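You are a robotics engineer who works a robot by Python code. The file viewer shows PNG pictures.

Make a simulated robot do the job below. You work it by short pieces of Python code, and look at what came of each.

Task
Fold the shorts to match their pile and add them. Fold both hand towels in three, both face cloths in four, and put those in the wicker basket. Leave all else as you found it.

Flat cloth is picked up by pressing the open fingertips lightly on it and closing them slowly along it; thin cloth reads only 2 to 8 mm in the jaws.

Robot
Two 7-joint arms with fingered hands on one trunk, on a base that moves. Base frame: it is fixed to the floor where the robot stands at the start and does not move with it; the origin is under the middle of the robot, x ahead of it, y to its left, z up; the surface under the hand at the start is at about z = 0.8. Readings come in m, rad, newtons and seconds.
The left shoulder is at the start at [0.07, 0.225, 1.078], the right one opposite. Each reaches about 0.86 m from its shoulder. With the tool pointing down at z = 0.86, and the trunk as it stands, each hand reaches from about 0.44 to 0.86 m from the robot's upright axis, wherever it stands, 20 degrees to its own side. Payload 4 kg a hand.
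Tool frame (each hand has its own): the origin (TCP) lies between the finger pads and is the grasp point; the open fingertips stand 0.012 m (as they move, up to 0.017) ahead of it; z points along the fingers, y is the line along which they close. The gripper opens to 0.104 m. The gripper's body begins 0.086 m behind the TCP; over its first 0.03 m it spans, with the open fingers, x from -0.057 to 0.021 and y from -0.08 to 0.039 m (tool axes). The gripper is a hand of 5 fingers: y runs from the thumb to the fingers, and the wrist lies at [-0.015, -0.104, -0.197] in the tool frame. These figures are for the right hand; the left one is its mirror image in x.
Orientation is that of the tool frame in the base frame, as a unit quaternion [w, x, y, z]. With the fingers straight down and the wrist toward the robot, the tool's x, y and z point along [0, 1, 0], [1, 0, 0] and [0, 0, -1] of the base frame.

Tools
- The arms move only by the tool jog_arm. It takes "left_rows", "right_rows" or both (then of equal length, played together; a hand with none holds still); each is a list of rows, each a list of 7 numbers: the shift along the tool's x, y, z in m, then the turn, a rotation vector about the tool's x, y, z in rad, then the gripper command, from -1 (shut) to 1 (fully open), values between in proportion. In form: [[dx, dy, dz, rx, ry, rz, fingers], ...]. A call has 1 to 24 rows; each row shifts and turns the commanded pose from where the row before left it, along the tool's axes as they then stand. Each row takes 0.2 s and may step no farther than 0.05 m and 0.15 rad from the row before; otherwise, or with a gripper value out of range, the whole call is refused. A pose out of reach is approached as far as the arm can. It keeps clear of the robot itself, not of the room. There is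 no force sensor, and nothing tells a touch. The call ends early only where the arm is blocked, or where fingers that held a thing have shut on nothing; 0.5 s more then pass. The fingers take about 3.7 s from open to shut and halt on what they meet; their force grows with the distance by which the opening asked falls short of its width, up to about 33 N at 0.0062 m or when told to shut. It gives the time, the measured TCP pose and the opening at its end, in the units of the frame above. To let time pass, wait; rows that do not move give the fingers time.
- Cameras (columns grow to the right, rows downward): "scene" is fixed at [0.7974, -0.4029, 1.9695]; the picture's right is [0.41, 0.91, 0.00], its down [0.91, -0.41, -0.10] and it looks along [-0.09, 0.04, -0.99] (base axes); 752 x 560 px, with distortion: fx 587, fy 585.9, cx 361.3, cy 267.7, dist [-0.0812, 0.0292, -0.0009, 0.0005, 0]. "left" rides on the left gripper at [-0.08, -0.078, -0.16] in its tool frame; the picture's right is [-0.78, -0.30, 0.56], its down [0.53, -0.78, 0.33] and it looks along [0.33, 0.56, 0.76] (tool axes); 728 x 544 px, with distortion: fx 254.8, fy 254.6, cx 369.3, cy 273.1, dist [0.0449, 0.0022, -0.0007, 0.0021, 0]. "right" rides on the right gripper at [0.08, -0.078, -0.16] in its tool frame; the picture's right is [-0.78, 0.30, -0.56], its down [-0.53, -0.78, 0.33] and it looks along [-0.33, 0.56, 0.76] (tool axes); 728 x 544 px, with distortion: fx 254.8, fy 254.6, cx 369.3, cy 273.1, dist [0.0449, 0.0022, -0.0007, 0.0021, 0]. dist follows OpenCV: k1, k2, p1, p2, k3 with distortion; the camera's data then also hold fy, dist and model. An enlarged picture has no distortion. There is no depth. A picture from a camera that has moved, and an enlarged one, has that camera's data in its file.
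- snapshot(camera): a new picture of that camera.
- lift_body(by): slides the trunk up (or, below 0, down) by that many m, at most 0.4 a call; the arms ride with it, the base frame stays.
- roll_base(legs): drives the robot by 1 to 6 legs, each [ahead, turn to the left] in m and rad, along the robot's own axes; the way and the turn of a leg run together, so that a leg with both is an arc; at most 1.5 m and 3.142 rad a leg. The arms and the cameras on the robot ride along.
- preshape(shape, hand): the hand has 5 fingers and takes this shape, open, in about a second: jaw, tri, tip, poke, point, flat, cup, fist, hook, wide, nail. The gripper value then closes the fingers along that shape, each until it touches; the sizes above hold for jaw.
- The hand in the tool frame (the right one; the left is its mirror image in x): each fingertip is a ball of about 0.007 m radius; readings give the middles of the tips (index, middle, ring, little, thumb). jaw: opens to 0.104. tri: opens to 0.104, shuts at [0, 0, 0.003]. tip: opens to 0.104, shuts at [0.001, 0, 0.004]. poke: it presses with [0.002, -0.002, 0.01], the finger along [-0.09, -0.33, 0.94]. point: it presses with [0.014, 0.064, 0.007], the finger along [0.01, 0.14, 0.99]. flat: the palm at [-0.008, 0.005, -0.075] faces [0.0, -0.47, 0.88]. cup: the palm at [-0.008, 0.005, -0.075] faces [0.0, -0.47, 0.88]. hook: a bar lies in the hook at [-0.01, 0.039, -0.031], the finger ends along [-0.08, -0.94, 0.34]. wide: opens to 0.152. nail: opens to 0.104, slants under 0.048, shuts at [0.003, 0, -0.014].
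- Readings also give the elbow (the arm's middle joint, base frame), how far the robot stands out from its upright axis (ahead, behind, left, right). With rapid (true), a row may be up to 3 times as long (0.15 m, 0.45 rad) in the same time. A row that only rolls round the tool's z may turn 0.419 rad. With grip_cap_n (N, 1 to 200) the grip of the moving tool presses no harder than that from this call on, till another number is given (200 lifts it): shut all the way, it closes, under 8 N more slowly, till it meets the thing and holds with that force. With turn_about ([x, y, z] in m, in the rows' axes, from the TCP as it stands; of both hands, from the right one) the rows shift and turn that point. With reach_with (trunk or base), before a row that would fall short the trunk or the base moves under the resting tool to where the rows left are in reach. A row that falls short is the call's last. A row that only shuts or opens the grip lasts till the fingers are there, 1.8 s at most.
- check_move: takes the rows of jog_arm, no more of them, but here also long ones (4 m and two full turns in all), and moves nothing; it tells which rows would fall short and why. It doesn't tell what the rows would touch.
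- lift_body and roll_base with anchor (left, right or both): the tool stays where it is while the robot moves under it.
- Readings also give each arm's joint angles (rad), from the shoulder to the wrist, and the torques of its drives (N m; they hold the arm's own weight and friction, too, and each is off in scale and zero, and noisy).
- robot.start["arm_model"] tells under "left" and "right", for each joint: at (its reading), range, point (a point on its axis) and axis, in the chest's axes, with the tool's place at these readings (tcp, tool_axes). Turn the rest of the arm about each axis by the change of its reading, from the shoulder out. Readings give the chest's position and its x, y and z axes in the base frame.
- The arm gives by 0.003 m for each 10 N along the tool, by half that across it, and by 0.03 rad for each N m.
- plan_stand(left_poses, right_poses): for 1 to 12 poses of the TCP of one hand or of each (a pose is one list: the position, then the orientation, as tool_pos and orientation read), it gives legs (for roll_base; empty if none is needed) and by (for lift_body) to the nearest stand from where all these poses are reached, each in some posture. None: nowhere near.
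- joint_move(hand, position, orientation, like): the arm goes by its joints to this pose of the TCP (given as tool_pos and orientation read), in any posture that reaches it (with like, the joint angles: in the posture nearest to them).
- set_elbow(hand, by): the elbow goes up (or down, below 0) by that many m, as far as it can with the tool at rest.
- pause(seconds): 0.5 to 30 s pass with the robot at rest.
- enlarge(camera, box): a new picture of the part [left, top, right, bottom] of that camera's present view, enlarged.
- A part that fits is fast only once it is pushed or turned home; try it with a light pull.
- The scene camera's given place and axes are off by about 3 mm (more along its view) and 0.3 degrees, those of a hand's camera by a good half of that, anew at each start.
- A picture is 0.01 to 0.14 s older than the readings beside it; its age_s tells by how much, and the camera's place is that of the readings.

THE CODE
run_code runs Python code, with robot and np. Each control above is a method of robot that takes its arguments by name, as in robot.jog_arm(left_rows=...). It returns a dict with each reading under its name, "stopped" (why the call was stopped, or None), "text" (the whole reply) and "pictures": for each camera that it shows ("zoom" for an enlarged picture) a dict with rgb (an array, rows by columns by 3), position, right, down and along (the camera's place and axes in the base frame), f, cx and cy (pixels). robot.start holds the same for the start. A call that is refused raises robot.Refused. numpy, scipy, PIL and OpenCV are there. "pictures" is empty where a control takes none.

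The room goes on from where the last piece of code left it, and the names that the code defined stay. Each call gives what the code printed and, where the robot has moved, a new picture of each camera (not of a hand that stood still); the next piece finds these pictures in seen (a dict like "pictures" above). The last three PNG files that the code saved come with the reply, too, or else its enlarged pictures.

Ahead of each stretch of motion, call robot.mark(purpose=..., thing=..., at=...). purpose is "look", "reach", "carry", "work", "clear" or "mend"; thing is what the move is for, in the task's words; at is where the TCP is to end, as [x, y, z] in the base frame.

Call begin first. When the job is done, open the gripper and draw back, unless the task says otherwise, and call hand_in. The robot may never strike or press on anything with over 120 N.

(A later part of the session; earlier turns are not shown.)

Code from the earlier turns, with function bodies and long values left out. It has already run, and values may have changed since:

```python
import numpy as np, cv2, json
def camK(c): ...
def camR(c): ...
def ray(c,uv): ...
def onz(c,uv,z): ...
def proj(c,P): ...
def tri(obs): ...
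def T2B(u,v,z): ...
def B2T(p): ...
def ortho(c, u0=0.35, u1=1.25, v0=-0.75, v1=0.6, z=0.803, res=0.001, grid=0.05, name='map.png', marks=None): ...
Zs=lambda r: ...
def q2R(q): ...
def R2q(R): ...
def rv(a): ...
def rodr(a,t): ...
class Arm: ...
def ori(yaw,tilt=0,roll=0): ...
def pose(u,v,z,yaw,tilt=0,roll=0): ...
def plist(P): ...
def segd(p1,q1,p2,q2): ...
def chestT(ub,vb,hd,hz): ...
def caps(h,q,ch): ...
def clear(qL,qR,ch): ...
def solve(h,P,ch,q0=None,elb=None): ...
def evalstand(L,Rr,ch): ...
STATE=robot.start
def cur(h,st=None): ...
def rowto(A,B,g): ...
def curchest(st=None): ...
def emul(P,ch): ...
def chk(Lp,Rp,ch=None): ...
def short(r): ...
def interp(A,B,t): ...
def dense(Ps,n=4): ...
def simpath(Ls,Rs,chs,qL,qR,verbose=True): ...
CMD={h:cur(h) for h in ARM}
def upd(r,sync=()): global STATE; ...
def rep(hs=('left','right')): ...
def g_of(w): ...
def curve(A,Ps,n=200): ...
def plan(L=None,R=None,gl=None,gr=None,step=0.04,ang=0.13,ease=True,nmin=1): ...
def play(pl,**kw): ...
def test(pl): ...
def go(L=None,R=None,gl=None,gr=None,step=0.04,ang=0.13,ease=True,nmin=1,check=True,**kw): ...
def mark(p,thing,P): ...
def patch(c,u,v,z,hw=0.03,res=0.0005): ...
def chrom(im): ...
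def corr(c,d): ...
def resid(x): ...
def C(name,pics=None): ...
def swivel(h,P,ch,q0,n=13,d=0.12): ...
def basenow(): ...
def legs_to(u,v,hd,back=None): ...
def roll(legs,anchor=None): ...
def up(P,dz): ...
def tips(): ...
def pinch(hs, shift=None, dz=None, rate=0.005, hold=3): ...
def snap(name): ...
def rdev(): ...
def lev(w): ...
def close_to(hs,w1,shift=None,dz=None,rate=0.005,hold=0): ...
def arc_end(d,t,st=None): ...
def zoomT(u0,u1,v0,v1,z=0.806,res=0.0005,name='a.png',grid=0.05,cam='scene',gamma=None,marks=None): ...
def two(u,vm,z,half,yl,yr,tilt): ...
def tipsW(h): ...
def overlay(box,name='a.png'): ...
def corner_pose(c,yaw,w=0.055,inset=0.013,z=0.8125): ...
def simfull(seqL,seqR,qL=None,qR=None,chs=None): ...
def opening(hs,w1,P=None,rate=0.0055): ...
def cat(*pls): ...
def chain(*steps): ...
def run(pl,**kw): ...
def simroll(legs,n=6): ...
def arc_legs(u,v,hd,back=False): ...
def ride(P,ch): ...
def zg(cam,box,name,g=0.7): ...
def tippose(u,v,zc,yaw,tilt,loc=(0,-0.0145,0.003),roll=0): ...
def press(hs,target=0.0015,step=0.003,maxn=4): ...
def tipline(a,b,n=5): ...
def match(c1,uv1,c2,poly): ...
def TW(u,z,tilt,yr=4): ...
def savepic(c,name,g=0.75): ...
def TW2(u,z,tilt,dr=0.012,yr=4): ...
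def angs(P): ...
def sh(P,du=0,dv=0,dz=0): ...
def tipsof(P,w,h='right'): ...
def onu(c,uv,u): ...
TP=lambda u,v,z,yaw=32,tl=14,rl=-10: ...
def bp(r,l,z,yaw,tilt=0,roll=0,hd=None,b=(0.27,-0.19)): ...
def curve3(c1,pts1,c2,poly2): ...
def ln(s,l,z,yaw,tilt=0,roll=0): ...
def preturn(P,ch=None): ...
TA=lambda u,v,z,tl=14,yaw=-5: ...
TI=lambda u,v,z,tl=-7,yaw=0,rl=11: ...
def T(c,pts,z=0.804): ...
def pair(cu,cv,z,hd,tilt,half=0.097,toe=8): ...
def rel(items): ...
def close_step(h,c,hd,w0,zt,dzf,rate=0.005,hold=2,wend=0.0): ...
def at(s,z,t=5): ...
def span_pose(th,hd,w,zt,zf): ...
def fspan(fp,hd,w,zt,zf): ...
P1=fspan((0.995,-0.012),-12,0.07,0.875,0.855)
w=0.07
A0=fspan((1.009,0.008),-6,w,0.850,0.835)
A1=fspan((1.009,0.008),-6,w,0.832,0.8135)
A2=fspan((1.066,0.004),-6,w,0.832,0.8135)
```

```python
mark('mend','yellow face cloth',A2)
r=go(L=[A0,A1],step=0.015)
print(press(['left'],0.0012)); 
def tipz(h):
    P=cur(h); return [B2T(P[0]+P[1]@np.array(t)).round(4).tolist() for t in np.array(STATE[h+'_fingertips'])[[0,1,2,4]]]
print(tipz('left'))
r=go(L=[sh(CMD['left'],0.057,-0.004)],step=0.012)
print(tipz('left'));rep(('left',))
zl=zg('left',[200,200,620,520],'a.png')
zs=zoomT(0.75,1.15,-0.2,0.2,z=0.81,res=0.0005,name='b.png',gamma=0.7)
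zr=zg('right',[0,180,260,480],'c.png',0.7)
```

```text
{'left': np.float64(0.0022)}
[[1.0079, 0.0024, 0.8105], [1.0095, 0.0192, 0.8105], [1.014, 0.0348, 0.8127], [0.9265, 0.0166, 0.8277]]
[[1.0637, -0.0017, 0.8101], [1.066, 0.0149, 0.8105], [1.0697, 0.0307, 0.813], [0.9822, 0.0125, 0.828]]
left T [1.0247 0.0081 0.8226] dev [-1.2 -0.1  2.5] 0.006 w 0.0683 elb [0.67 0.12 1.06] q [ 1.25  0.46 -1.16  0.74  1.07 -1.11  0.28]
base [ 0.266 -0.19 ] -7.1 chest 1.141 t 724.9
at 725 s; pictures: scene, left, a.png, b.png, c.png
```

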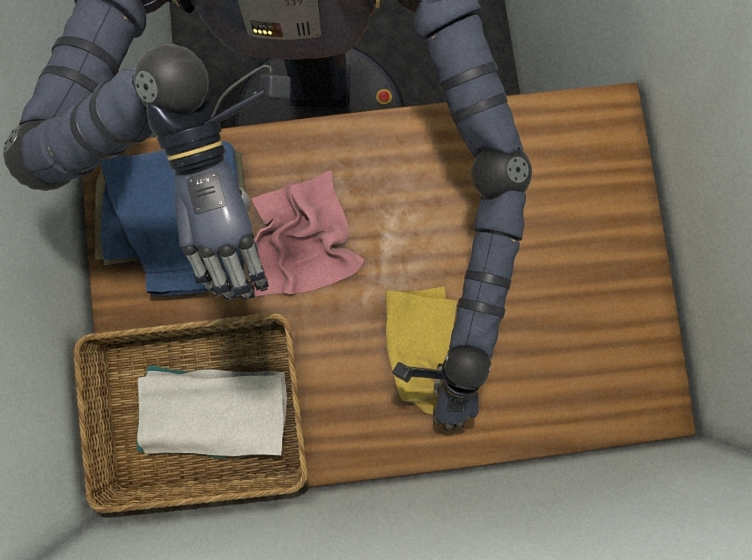

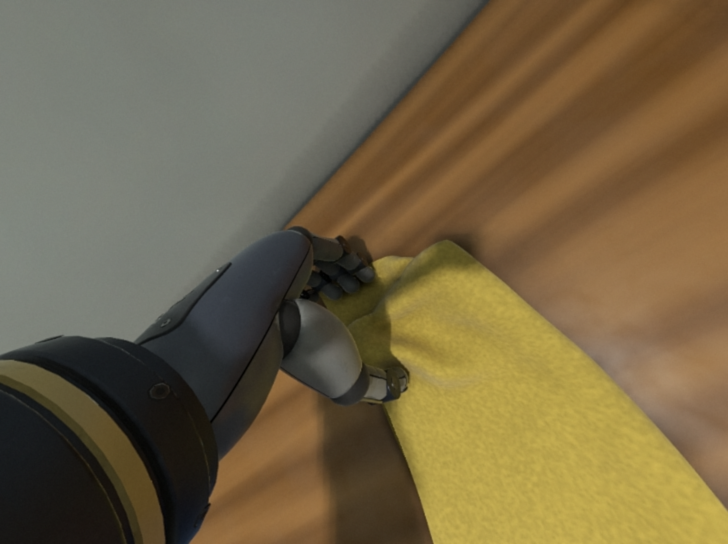

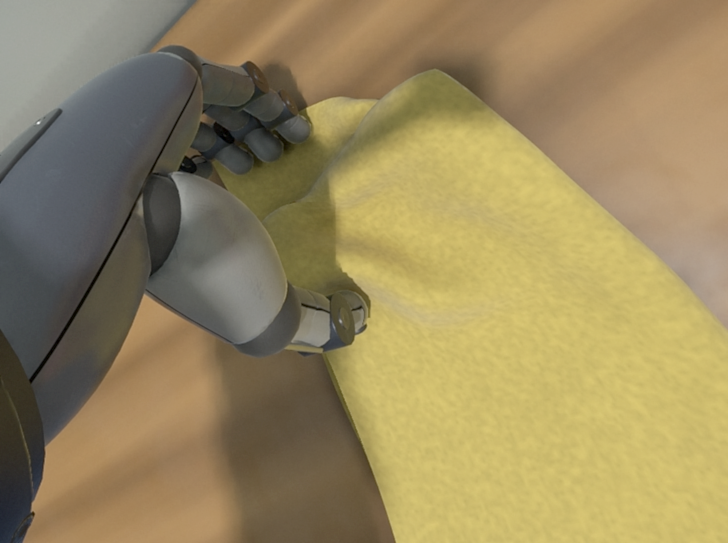

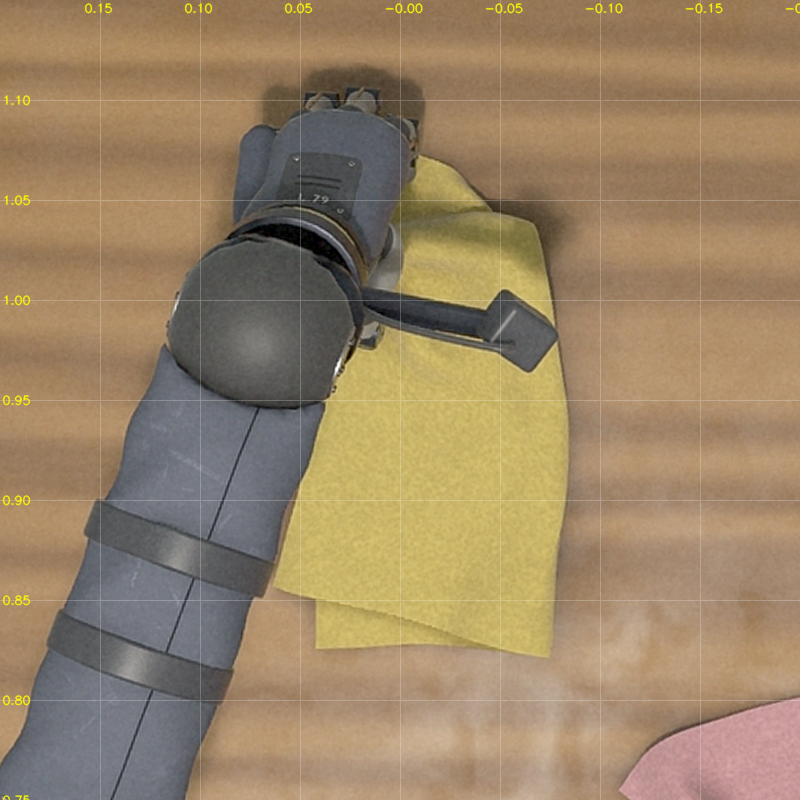

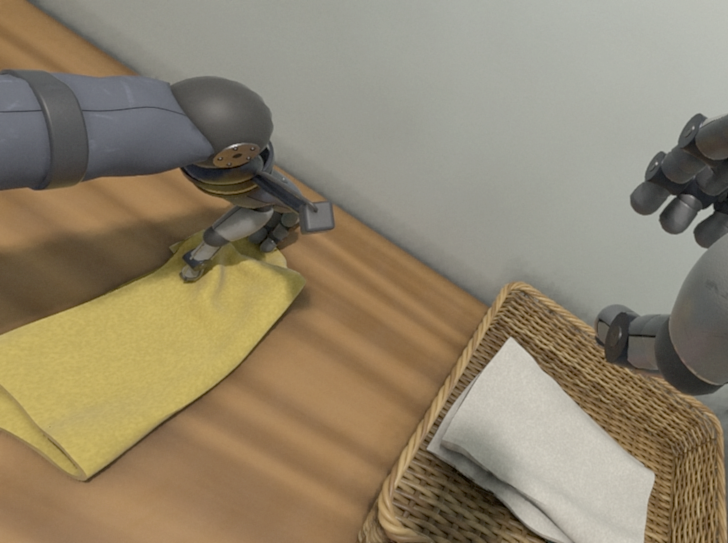

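```python
fp=B2T(CMD['left'][0]+CMD['left'][1]@np.array([0,0.042,0.004])); print(fp)
B0=fspan(fp[:2],-6,0.07,0.820,0.8088); B1=fspan(fp[:2],-6,0.07,0.8115,0.8088)
mark('mend','yellow face cloth',B1)
r=go(L=[B0,B1],step=0.006,ang=0.07)
print(tipz('left'))
rows=[(fspan(fp[:2],-6,w_,0.8115,0.8088),g_of(w_)) for w_ in list(np.linspace(0.0749,0.104,7))+[0.104]]
r=play({'left':rows})
print(tipz('left'));rep(('left',))
zl=zg('left',[200,200,620,520],'a.png')
zs=zoomT(0.75,1.15,-0.2,0.2,z=0.81,res=0.0005,name='b.png',gamma=0.7)
zr=zg('right',[0,180,260,480],'c.png',0.7)
```

```text
[1.066  0.004  0.8075]
[[1.0663, -0.0024, 0.8112], [1.0682, 0.0144, 0.8115], [1.0698, 0.0308, 0.8146], [0.9822, 0.014, 0.8141]]
[[1.0624, -0.0008, 0.8105], [1.0711, 0.0144, 0.8106], [1.0705, 0.032, 0.8136], [0.9455, 0.0175, 0.8148]]
left T [1.0075 0.0107 0.8145] dev [0.1 0.5 0.9] 0.006 w 0.0959 elb [0.63 0.18 1.04] q [ 1.15  0.67 -1.21  1.14  0.91 -0.96  0.56]
base [ 0.266 -0.19 ] -7.1 chest 1.141 t 728.4
at 731 s; pictures: scene, left, a.png, b.png, c.png
```

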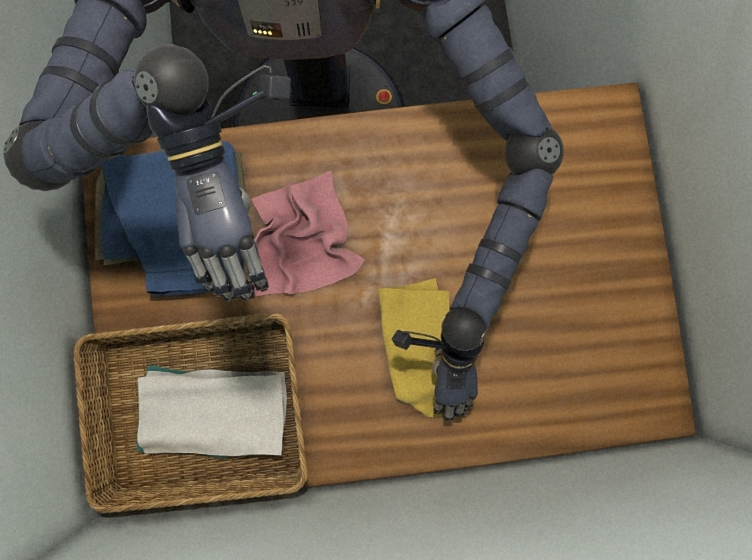

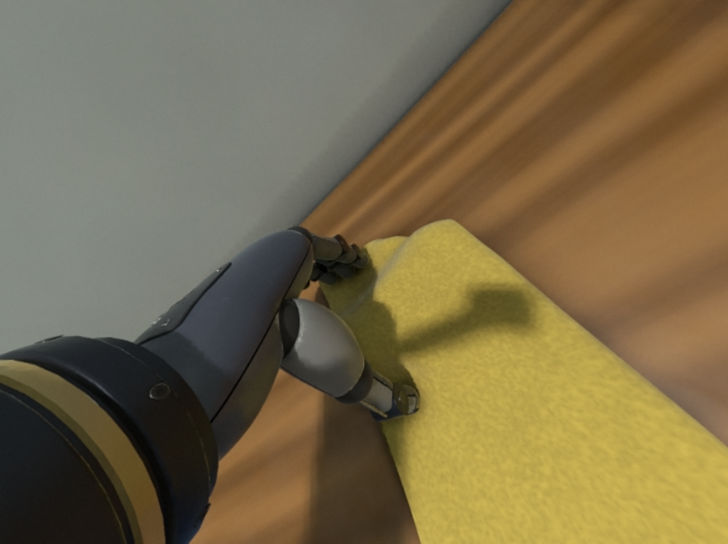

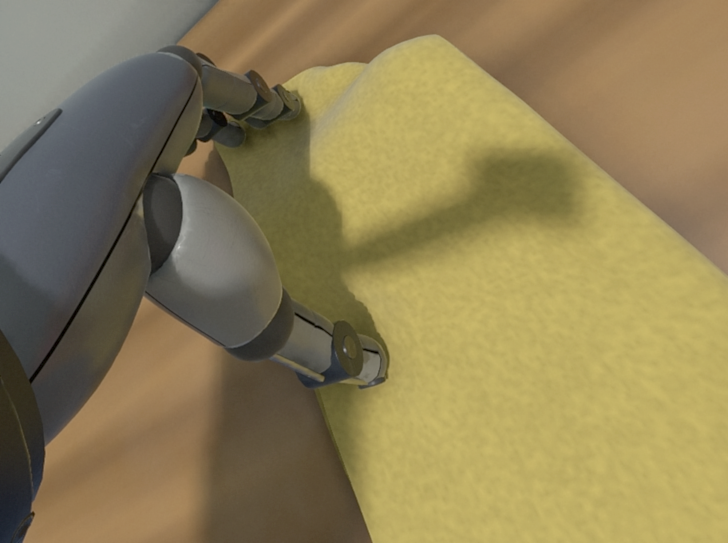

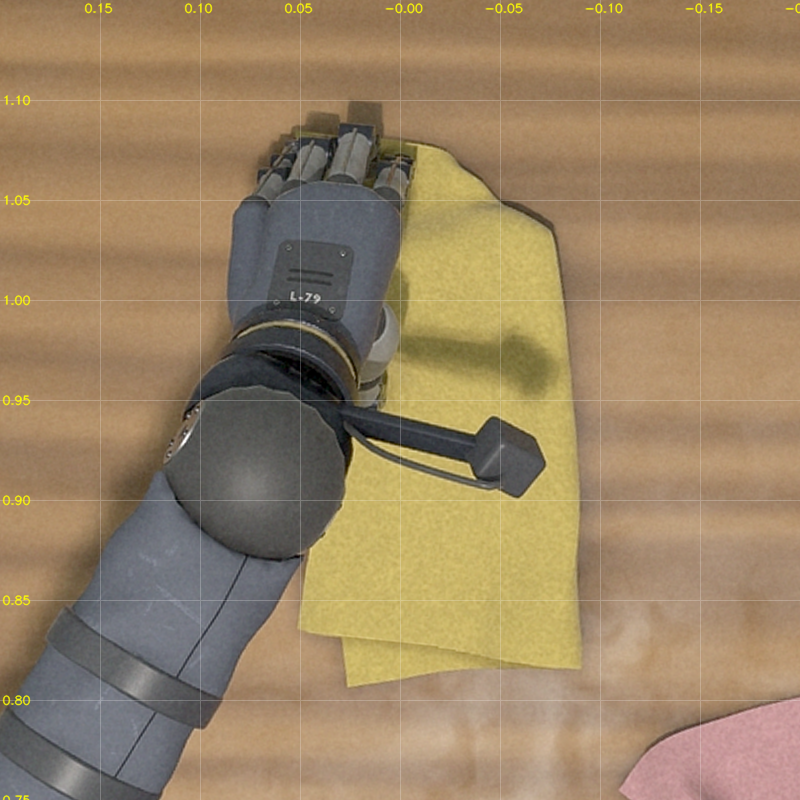

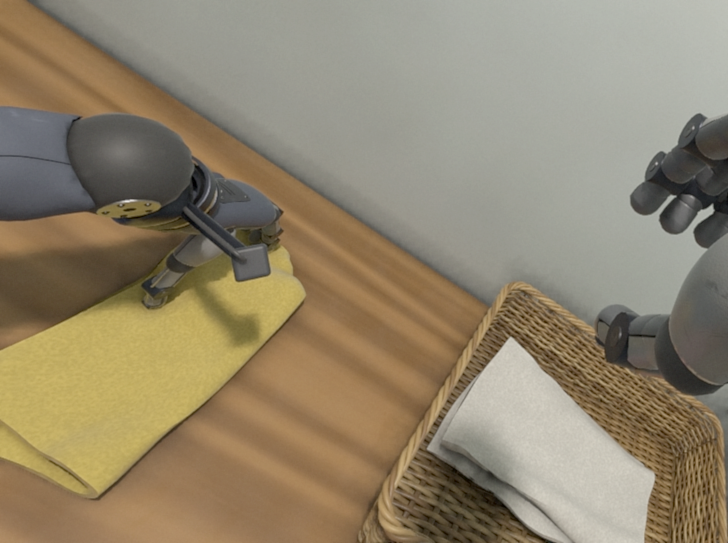

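```python
cP=(0.947,-0.022); hdP=-1; w=0.07
H0=pose(cP[0]+0.03,cP[1]+0.015,0.845,hdP,0.5); H1=pose(cP[0],cP[1],0.835,hdP,lev(w)-0.5)
mark('reach','yellow face cloth',pose(cP[0],cP[1],0.8165,hdP,0))
r=go(L=[up(CMD['left'],0.018),H0,H1],gl=[1.0,g_of(0.085),g_of(w)],step=0.014)
print(tipz('left'));rep(('left',))
zl=zg('left',[200,150,680,544],'a.png')
zs=zoomT(0.75,1.15,-0.2,0.2,z=0.81,res=0.0005,name='b.png',gamma=0.7)
zr=zg('right',[0,180,260,480],'c.png',0.7)
```

```text
[[0.987, -0.028, 0.831], [0.9887, -0.0105, 0.8316], [0.9901, 0.0051, 0.8348], [0.9058, -0.0214, 0.8303]]
left T [ 0.9471 -0.0213  0.8342] dev [ 0.1  0.7 -0.8] 0.003 w 0.069 elb [0.61 0.21 1.03] q [ 1.1   0.76 -1.2   1.52  0.73 -1.14  0.91]
base [ 0.266 -0.19 ] -7.1 chest 1.141 t 733.3
at 733 s; pictures: scene, left, a.png, b.png, c.png
```

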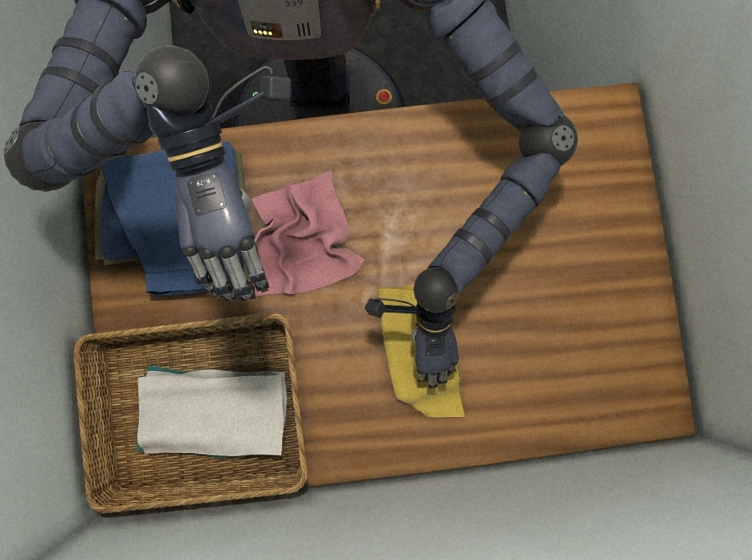

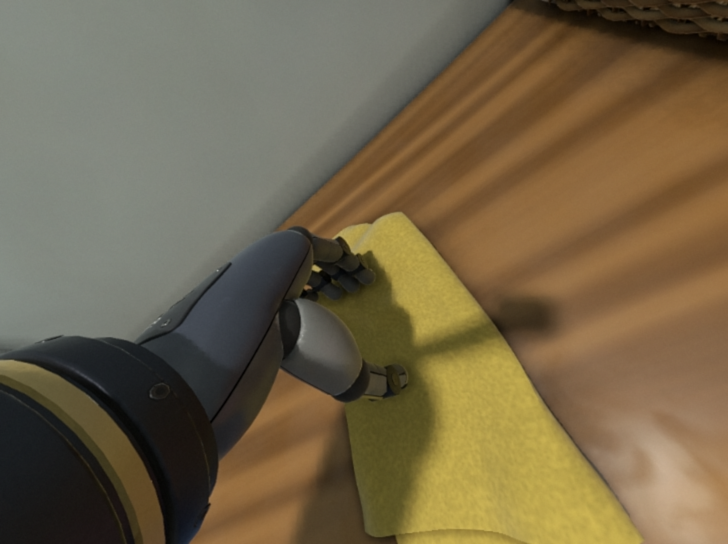

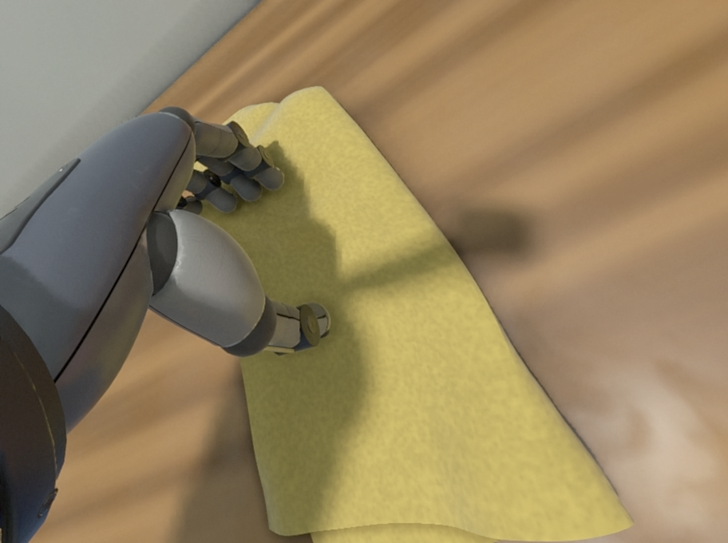

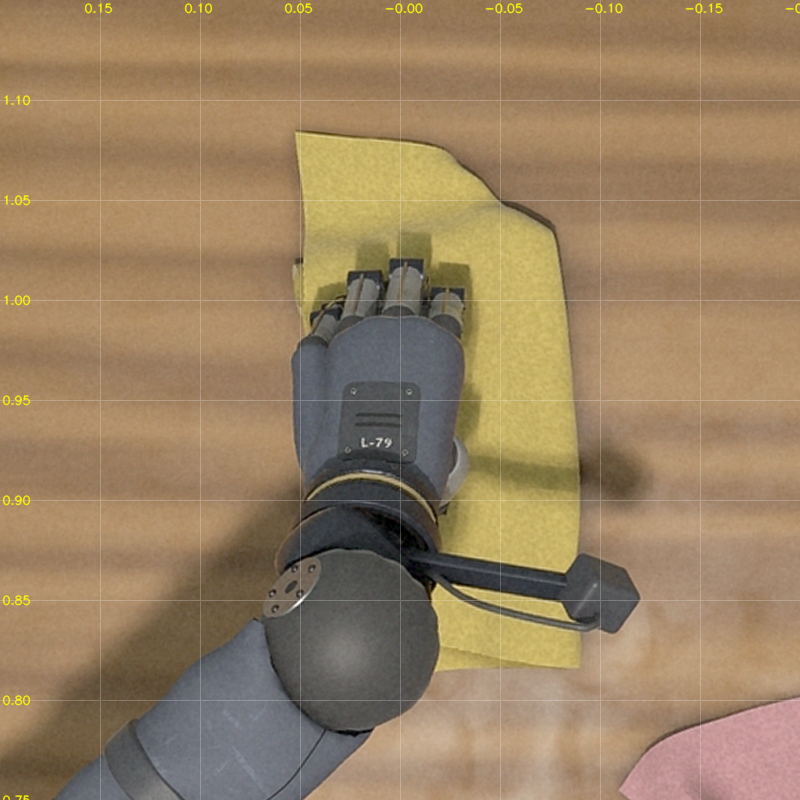

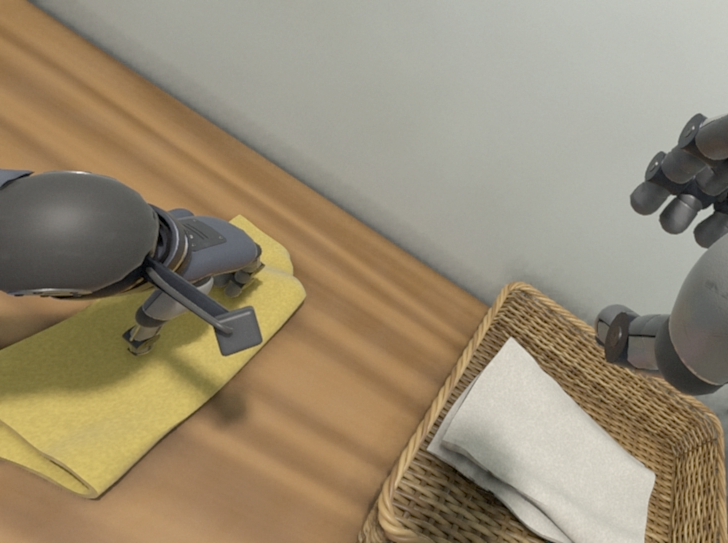

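```python
Pp=pose(cP[0],cP[1],0.8168,hdP,lev(w)-0.5)
r=go(L=[Pp],step=0.012)
print(press(['left'],0.0013)); print(tipz('left')); rep(('left',))
```

```text
{'left': np.float64(0.0023)}
[[0.989, -0.0286, 0.8154], [0.9886, -0.0109, 0.8167], [0.99, 0.0047, 0.8199], [0.9039, -0.0206, 0.8146]]
left T [ 0.9471 -0.0217  0.8191] dev [0.1 0.3 2.3] 0.005 w 0.0708 elb [0.61 0.21 1.03] q [ 1.07  0.75 -1.21  1.51  0.7  -1.11  0.92]
base [ 0.266 -0.19 ] -7.1 chest 1.141 t 734.4
at 734 s; pictures: scene, left
```

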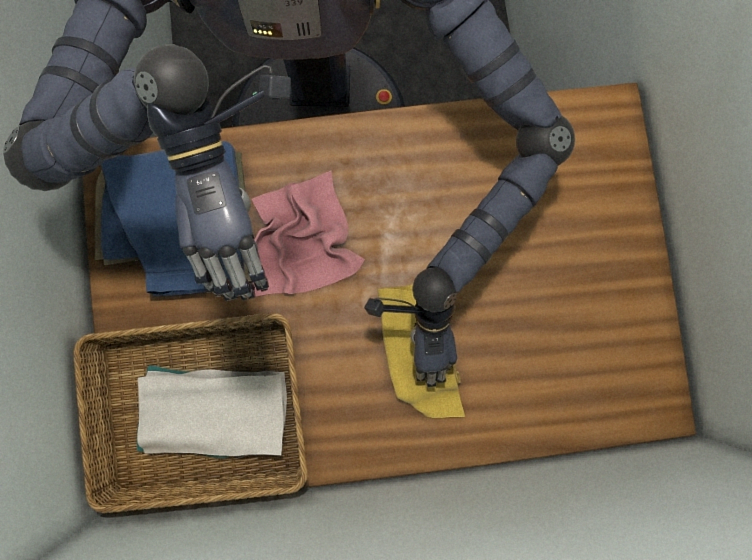

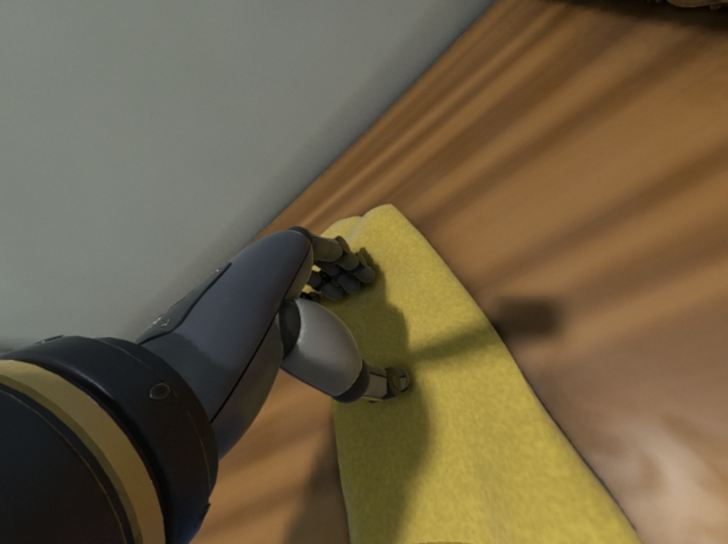

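```python
Pp2=pose(cP[0],cP[1],0.8166,hdP,lev(w)+0.5)
mark('work','yellow face cloth',Pp2)
r=go(L=[Pp2],step=0.012)
print(tipz('left'))
r=close_to(['left'],0,hold=3)
print(r.get('stopped')); print(tipz('left')); rep(('left',))
zl=zg('left',[250,180,560,460],'a.png')
zs=zoomT(0.75,1.15,-0.2,0.2,z=0.81,res=0.0005,name='b.png',gamma=0.7)
zr=zg('right',[0,180,260,480],'c.png',0.7)
```

```text
[[0.9892, -0.0289, 0.8157], [0.9887, -0.0112, 0.817], [0.9901, 0.0044, 0.8202], [0.9039, -0.021, 0.8146]]
None
[[0.9614, -0.0276, 0.8154], [0.965, -0.0115, 0.8162], [0.9614, 0.0046, 0.8183], [0.9396, -0.0228, 0.8173]]
left T [ 0.9465 -0.0222  0.8176] dev [-0.5 -0.2  1. ] 0.003 w 0.02 elb [0.61 0.21 1.02] q [ 1.05  0.78 -1.23  1.56  0.62 -1.07  0.99]
base [ 0.266 -0.19 ] -7.1 chest 1.142 t 738.8
at 739 s; pictures: scene, left, a.png, b.png, c.png
```

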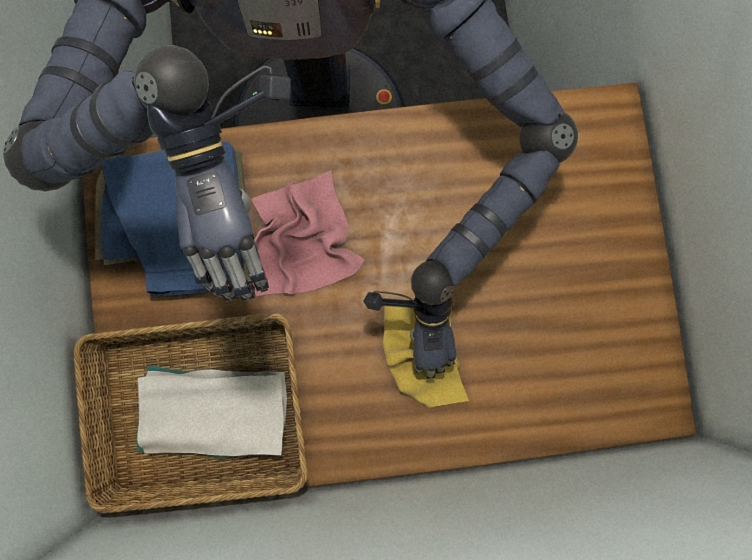

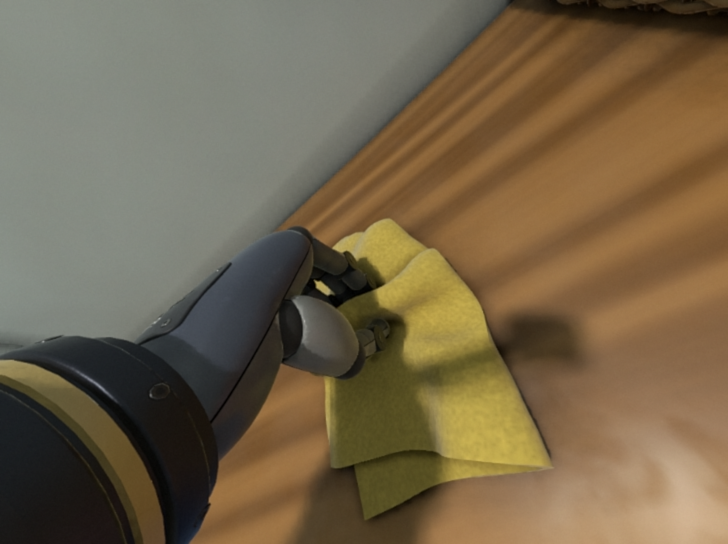

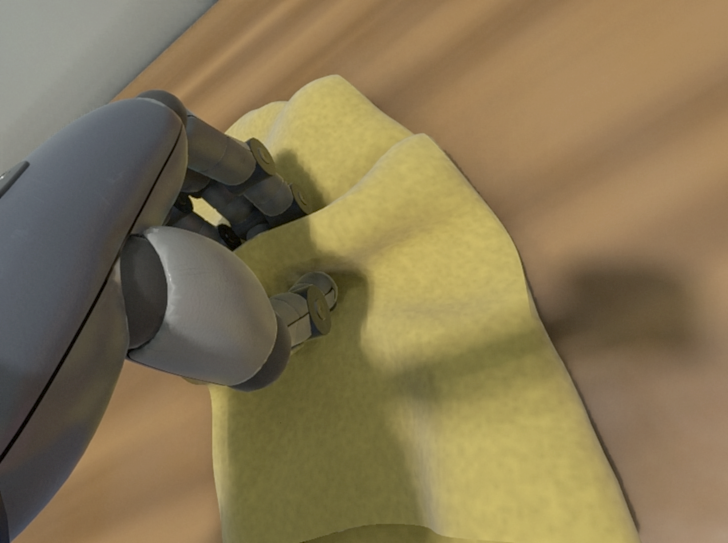

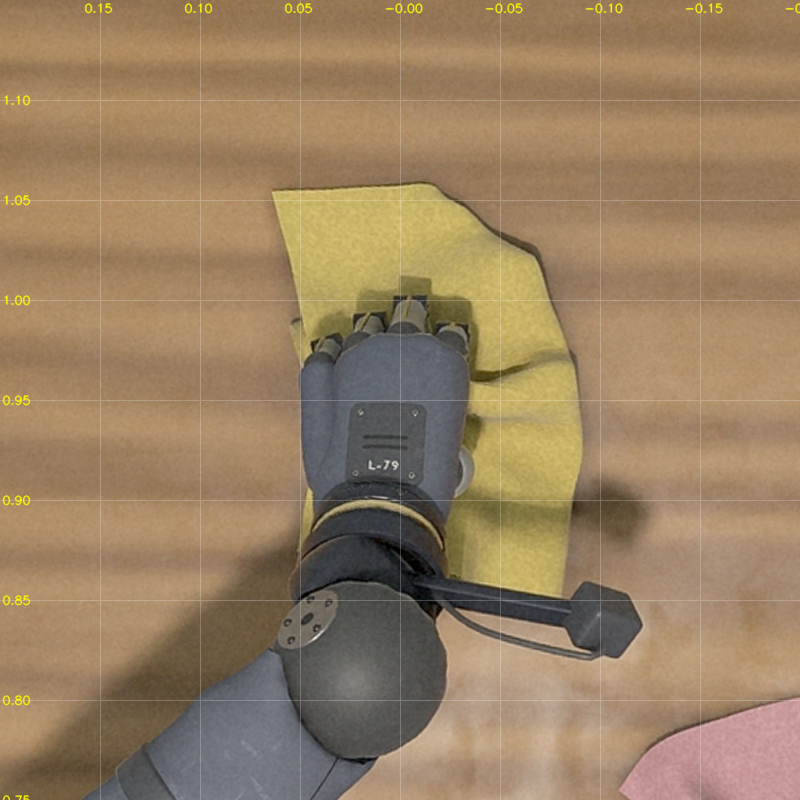

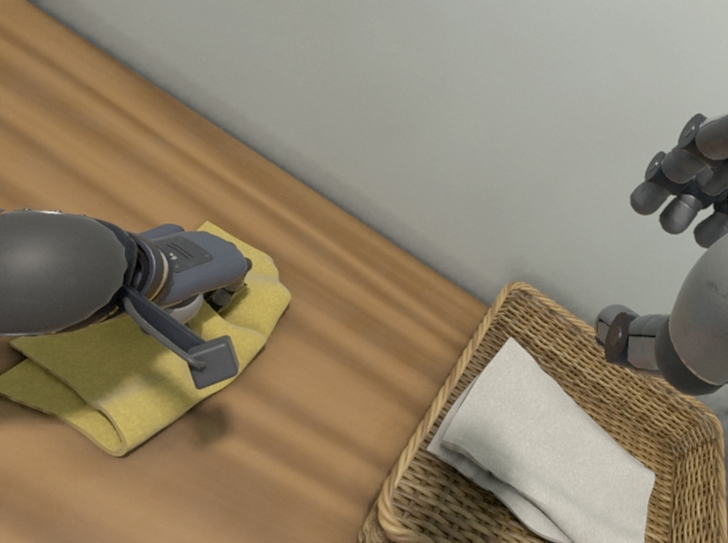

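```python
Lf=[pose(0.947,-0.022,0.85,-1,3),pose(0.955,-0.03,0.92,-3,6),pose(0.975,-0.045,0.975,-6,12)]
mark('work','yellow face cloth',Lf[-1])
r=go(L=Lf,step=0.022)
print(r.get('stopped')); print(tipz('left')); rep(('left',))
zl=zg('left',[250,180,560,460],'a.png')
zs=zoomT(0.8,1.15,-0.2,0.2,z=0.9,res=0.0005,name='b.png',gamma=0.7)
zr=zg('right',[0,180,260,480],'c.png',0.7)
```

```text
None
[[0.9884, -0.0536, 0.974], [0.9942, -0.0364, 0.9754], [0.9902, -0.0198, 0.9761], [0.9679, -0.0454, 0.9733]]
left T [ 0.9748 -0.0454  0.9744] dev [-0.2 -0.4 -0.6] 0.001 w 0.0191 elb [0.63 0.21 1.08] q [ 1.28  0.77 -1.14  1.61  0.75 -1.2   0.84]
base [ 0.266 -0.19 ] -7.1 chest 1.142 t 741.0
at 743 s; pictures: scene, left, a.png, b.png, c.png
```

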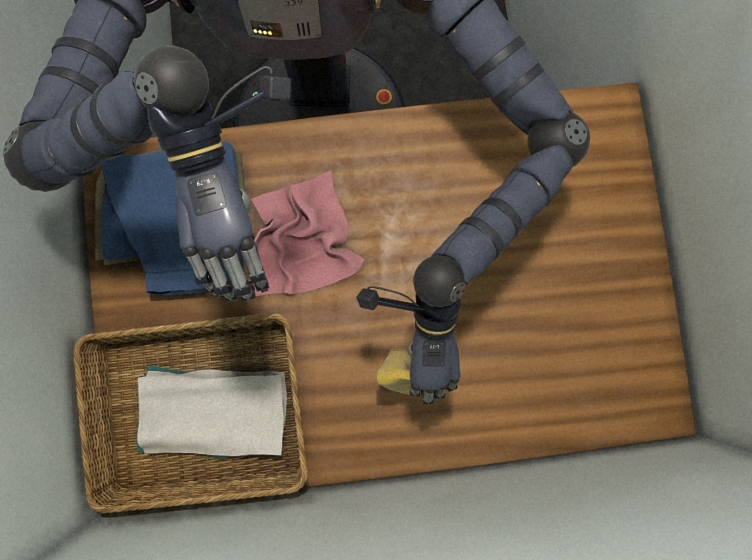

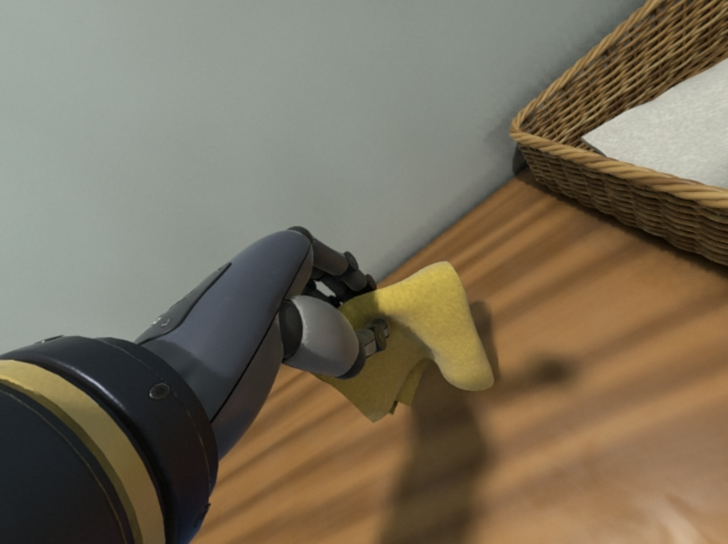

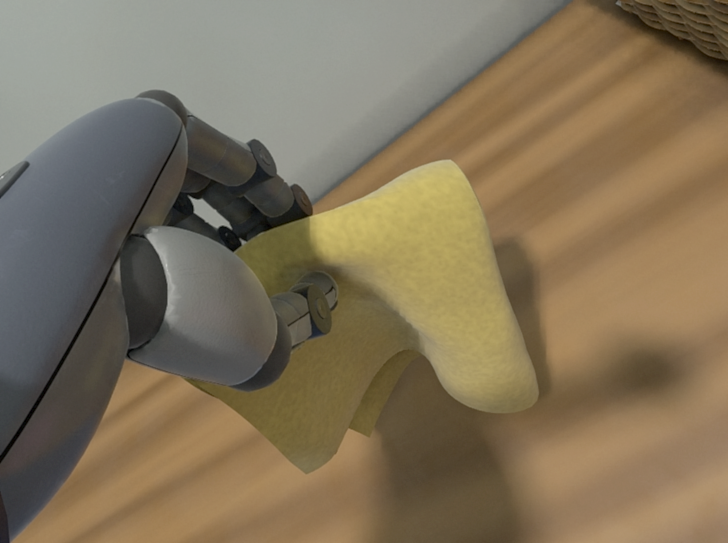

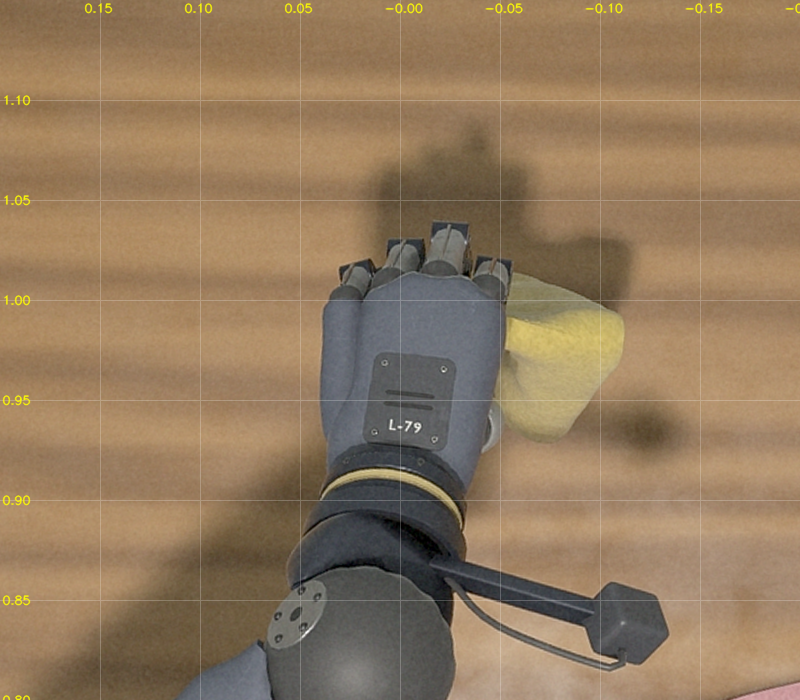

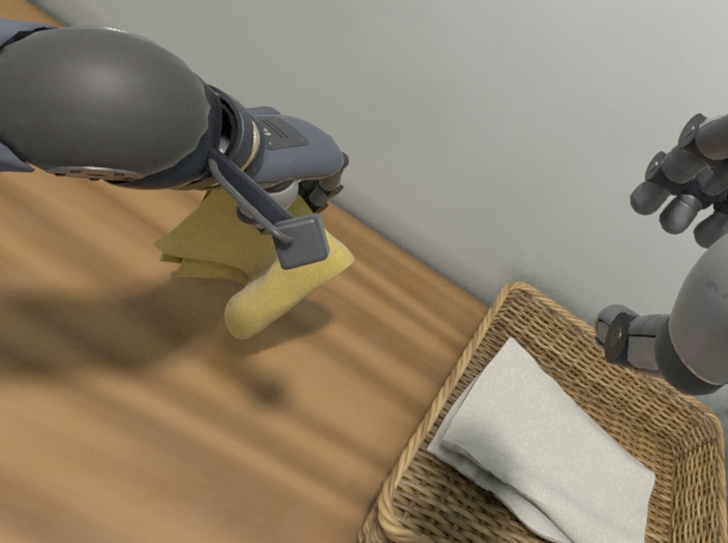

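```python
for nm,a,b in [('A',(308,472),(156,243)),('B',(370,435),(172,277)),('C',(495,411),(238,339)),('D',(452,160),(354,262))]:
    p,e=tri([(zl,a),(zr,b)]); print(nm,B2T(p).round(3),(B2T(p)-B2T(cur('left')[0])).round(3),e)
def fw(tl=(6,3,3,3,8,13,16),yaw=-10,ue=1.065,ve=-0.38):
    a=np.radians(yaw);d=np.array([np.cos(a),np.sin(a)]);e=np.array([ue,ve])
    S=[(-0.14,1.01),(-0.115,0.975),(-0.065,0.94),(-0.02,0.90),(0,0.875)]
    return [pose(0.95,-0.16,1.045,yaw,tl[0]),pose(0.925,-0.30,1.05,yaw,tl[1])]+[pose(*(e+s*d),z,yaw,t) for (s,z),t in zip(S,tl[2:])]
for hd,hz in [(-7.1,1.142),(-7.1,1.08),(-15,1.142),(-19,1.142),(-23,1.142)]:
    ch=chestT(0.266,-0.19,hd,hz)
    print(hd,hz,short(chk(fw(),None,ch)))
```

```text
A [0.938 0.02  0.908] [-0.037  0.066 -0.066] [0.0002, 0.0002]
B [0.965 0.017 0.835] [-0.01   0.063 -0.14 ] [0.0018, 0.0018]
C [ 0.941 -0.064  0.845] [-0.033 -0.019 -0.129] [0.0094, 0.0094]
D [ 0.986 -0.113  0.965] [ 0.011 -0.068 -0.01 ] [0.0006, 0.0006]
-7.1 1.142 left : row 2, 3, 6, 7 (row 2: the arm would meet the other arm; short by 0.028 m and 0.017 rad; no clear posture reaches the last pose from here; it does wit
-7.1 1.08 left : row 2, 3, 4, 5, 6, 7 (row 2: the arm would meet the other arm; short by 0.076 m and 0.035 rad; no clear posture reaches the last pose from here; it do
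-15 1.142 every row is in reach
left fingertips at the last pose, as n
-19 1.142 every row is in reach
left fingertips at the last pose, as n
-23 1.142 every row is in reach
left fingertips at the last pose, as n
at 743 s; pictures: scene
```

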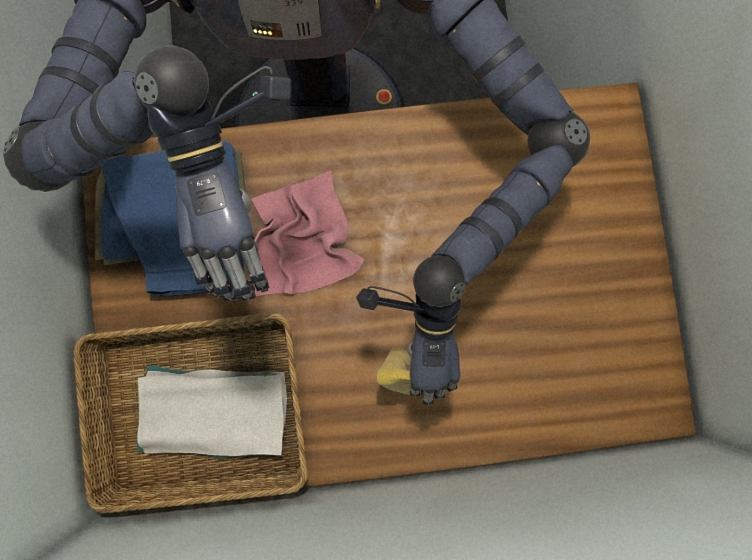

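```python
zl2=zg('left',[310,320,460,440],'a.png',0.55)
zr2=zg('right',[40,235,150,330],'b.png',0.55)
zs=zoomT(0.9,1.12,-0.15,0.08,z=0.8,res=0.0003,name='c.png',gamma=0.55)
```

```text
at 743 s; pictures: a.png, b.png, c.png
```

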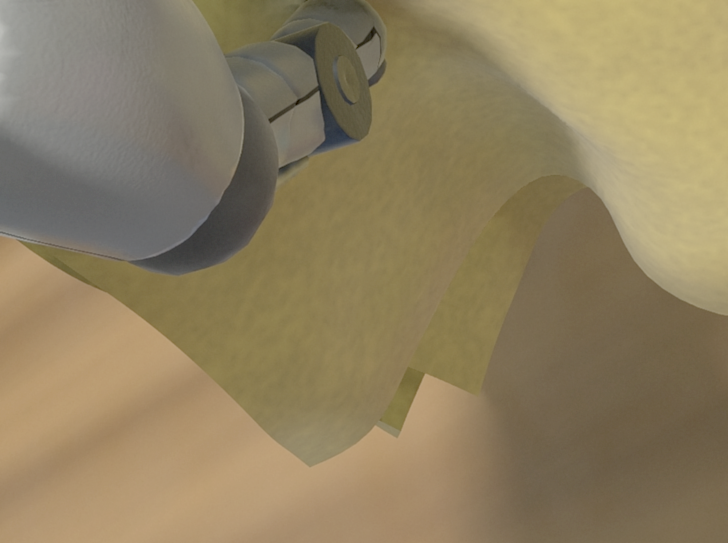

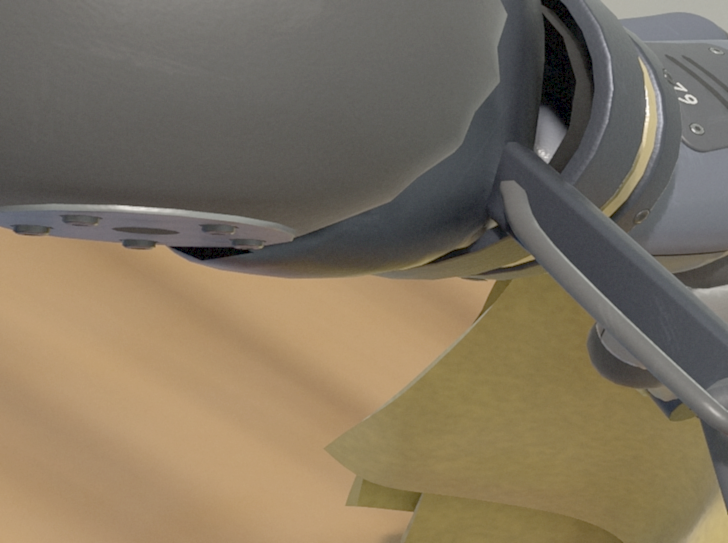

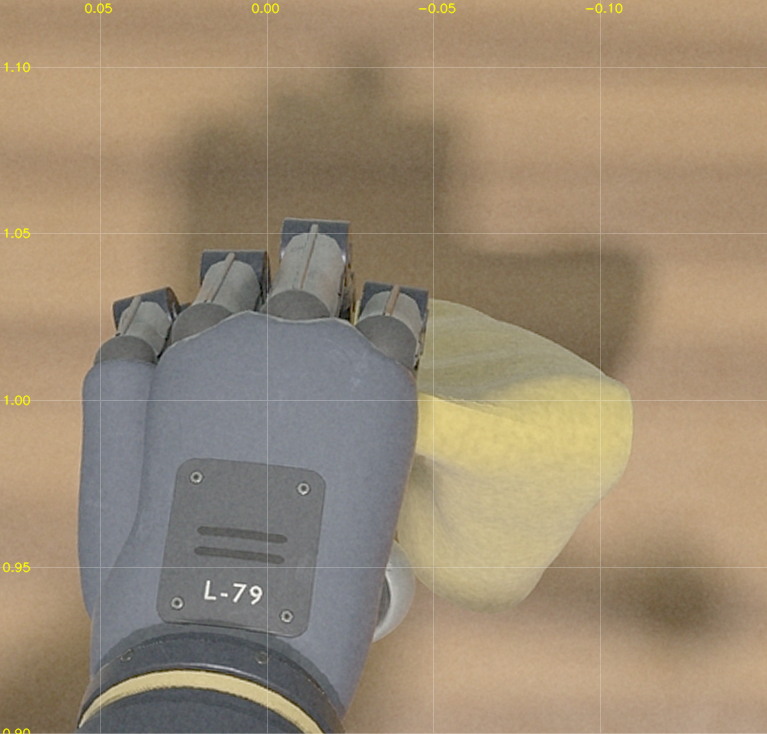

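```python
zr3=zg('right',[40,270,170,370],'b.png',0.55)
t0=B2T(cur('left')[0])
for nm,a,b in [('A',(310,465),(324,448)),('E',(398,436),(346,505))]:
    p,e=tri([(zl2,a),(zr2,b)]); print(nm,B2T(p).round(3),(B2T(p)-t0).round(3),e)
```

```text
A [0.939 0.024 0.904] [-0.036  0.069 -0.071] [0.0005, 0.0005]
E [0.946 0.018 0.876] [-0.029  0.064 -0.098] [0.0004, 0.0004]
at 743 s; pictures: b.png
```

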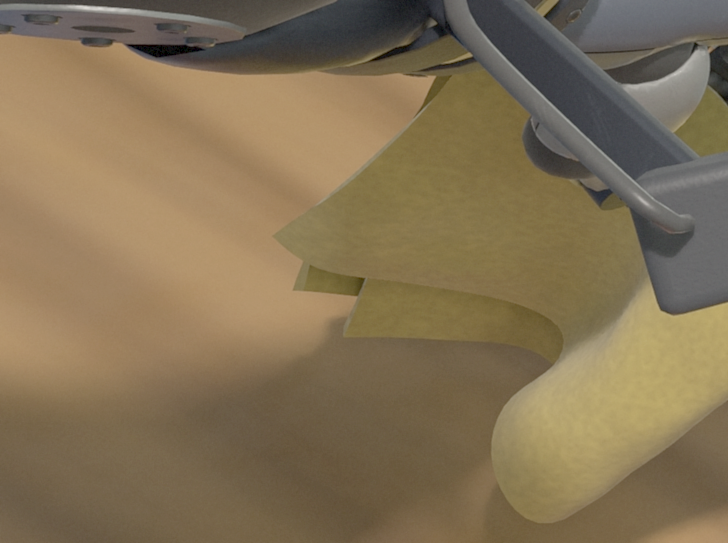

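```python
for nm,a,b in [('A',(310,465),(274,236)),('E',(398,436),(293,291)),('B',(479,394),(345,336))]:
    p,e=tri([(zl2,a),(zr3,b)]); print(nm,B2T(p).round(3),(B2T(p)-t0).round(3),e)
print('B edge',curve3(zl2,[(495,340),(515,290),(535,240),(560,205),(585,187)],zr3,[(345,336),(400,338),(470,341),(520,348),(555,362)]))
print('A edge',curve3(zl2,[(370,430),(410,360),(450,280),(490,218),(540,177)],zr3,[(274,236),(310,263),(365,278),(450,288),(520,303),(555,322),(564,345)]))
print('left edge',curve3(zl2,[(250,400),(180,345),(110,293)],zr3,[(274,236),(330,195),(390,145),(430,105),(450,78)]))
```

```text
A [0.939 0.023 0.905] [-0.036  0.069 -0.07 ] [0.0005, 0.0005]
E [0.946 0.019 0.875] [-0.029  0.064 -0.099] [0.0006, 0.0006]
B [0.95  0.003 0.863] [-0.025  0.048 -0.111] [0.0004, 0.0004]
B edge [([0.964, 0.002, 0.847], 0.0, [382.0, 337.0]), ([0.97, -0.009, 0.851], 0.0, [434.0, 339.0]), ([0.979, -0.018, 0.848], 0.0, [482.0, 343.0]), ([0.98, -0.029, 0.855], 0.0001, [522.0, 349.0]), ([0.977, -0.039, 0.862], 0.0001, [546.0, 358.0])]
A edge [([0.942, 0.012, 0.898], 0.0, [314.0, 264.0]), ([0.956, 0.007, 0.883], 0.0, [367.0, 278.0]), ([0.964, -0.01, 0.886], 0.0, [448.0, 288.0]), ([0.972, -0.023, 0.884], 0.0001, [507.0, 300.0]), ([0.972, -0.039, 0.888], 0.0, [555.0, 322.0])]
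left edge [([0.942, 0.013, 0.934], 0.0, [344.0, 183.0]), ([0.943, 0.006, 0.962], 0.0, [398.0, 137.0]), ([0.946, 0.002, 0.981], 0.0, [438.0, 95.0])]
at 743 s; pictures: none, as the robot has not moved
```

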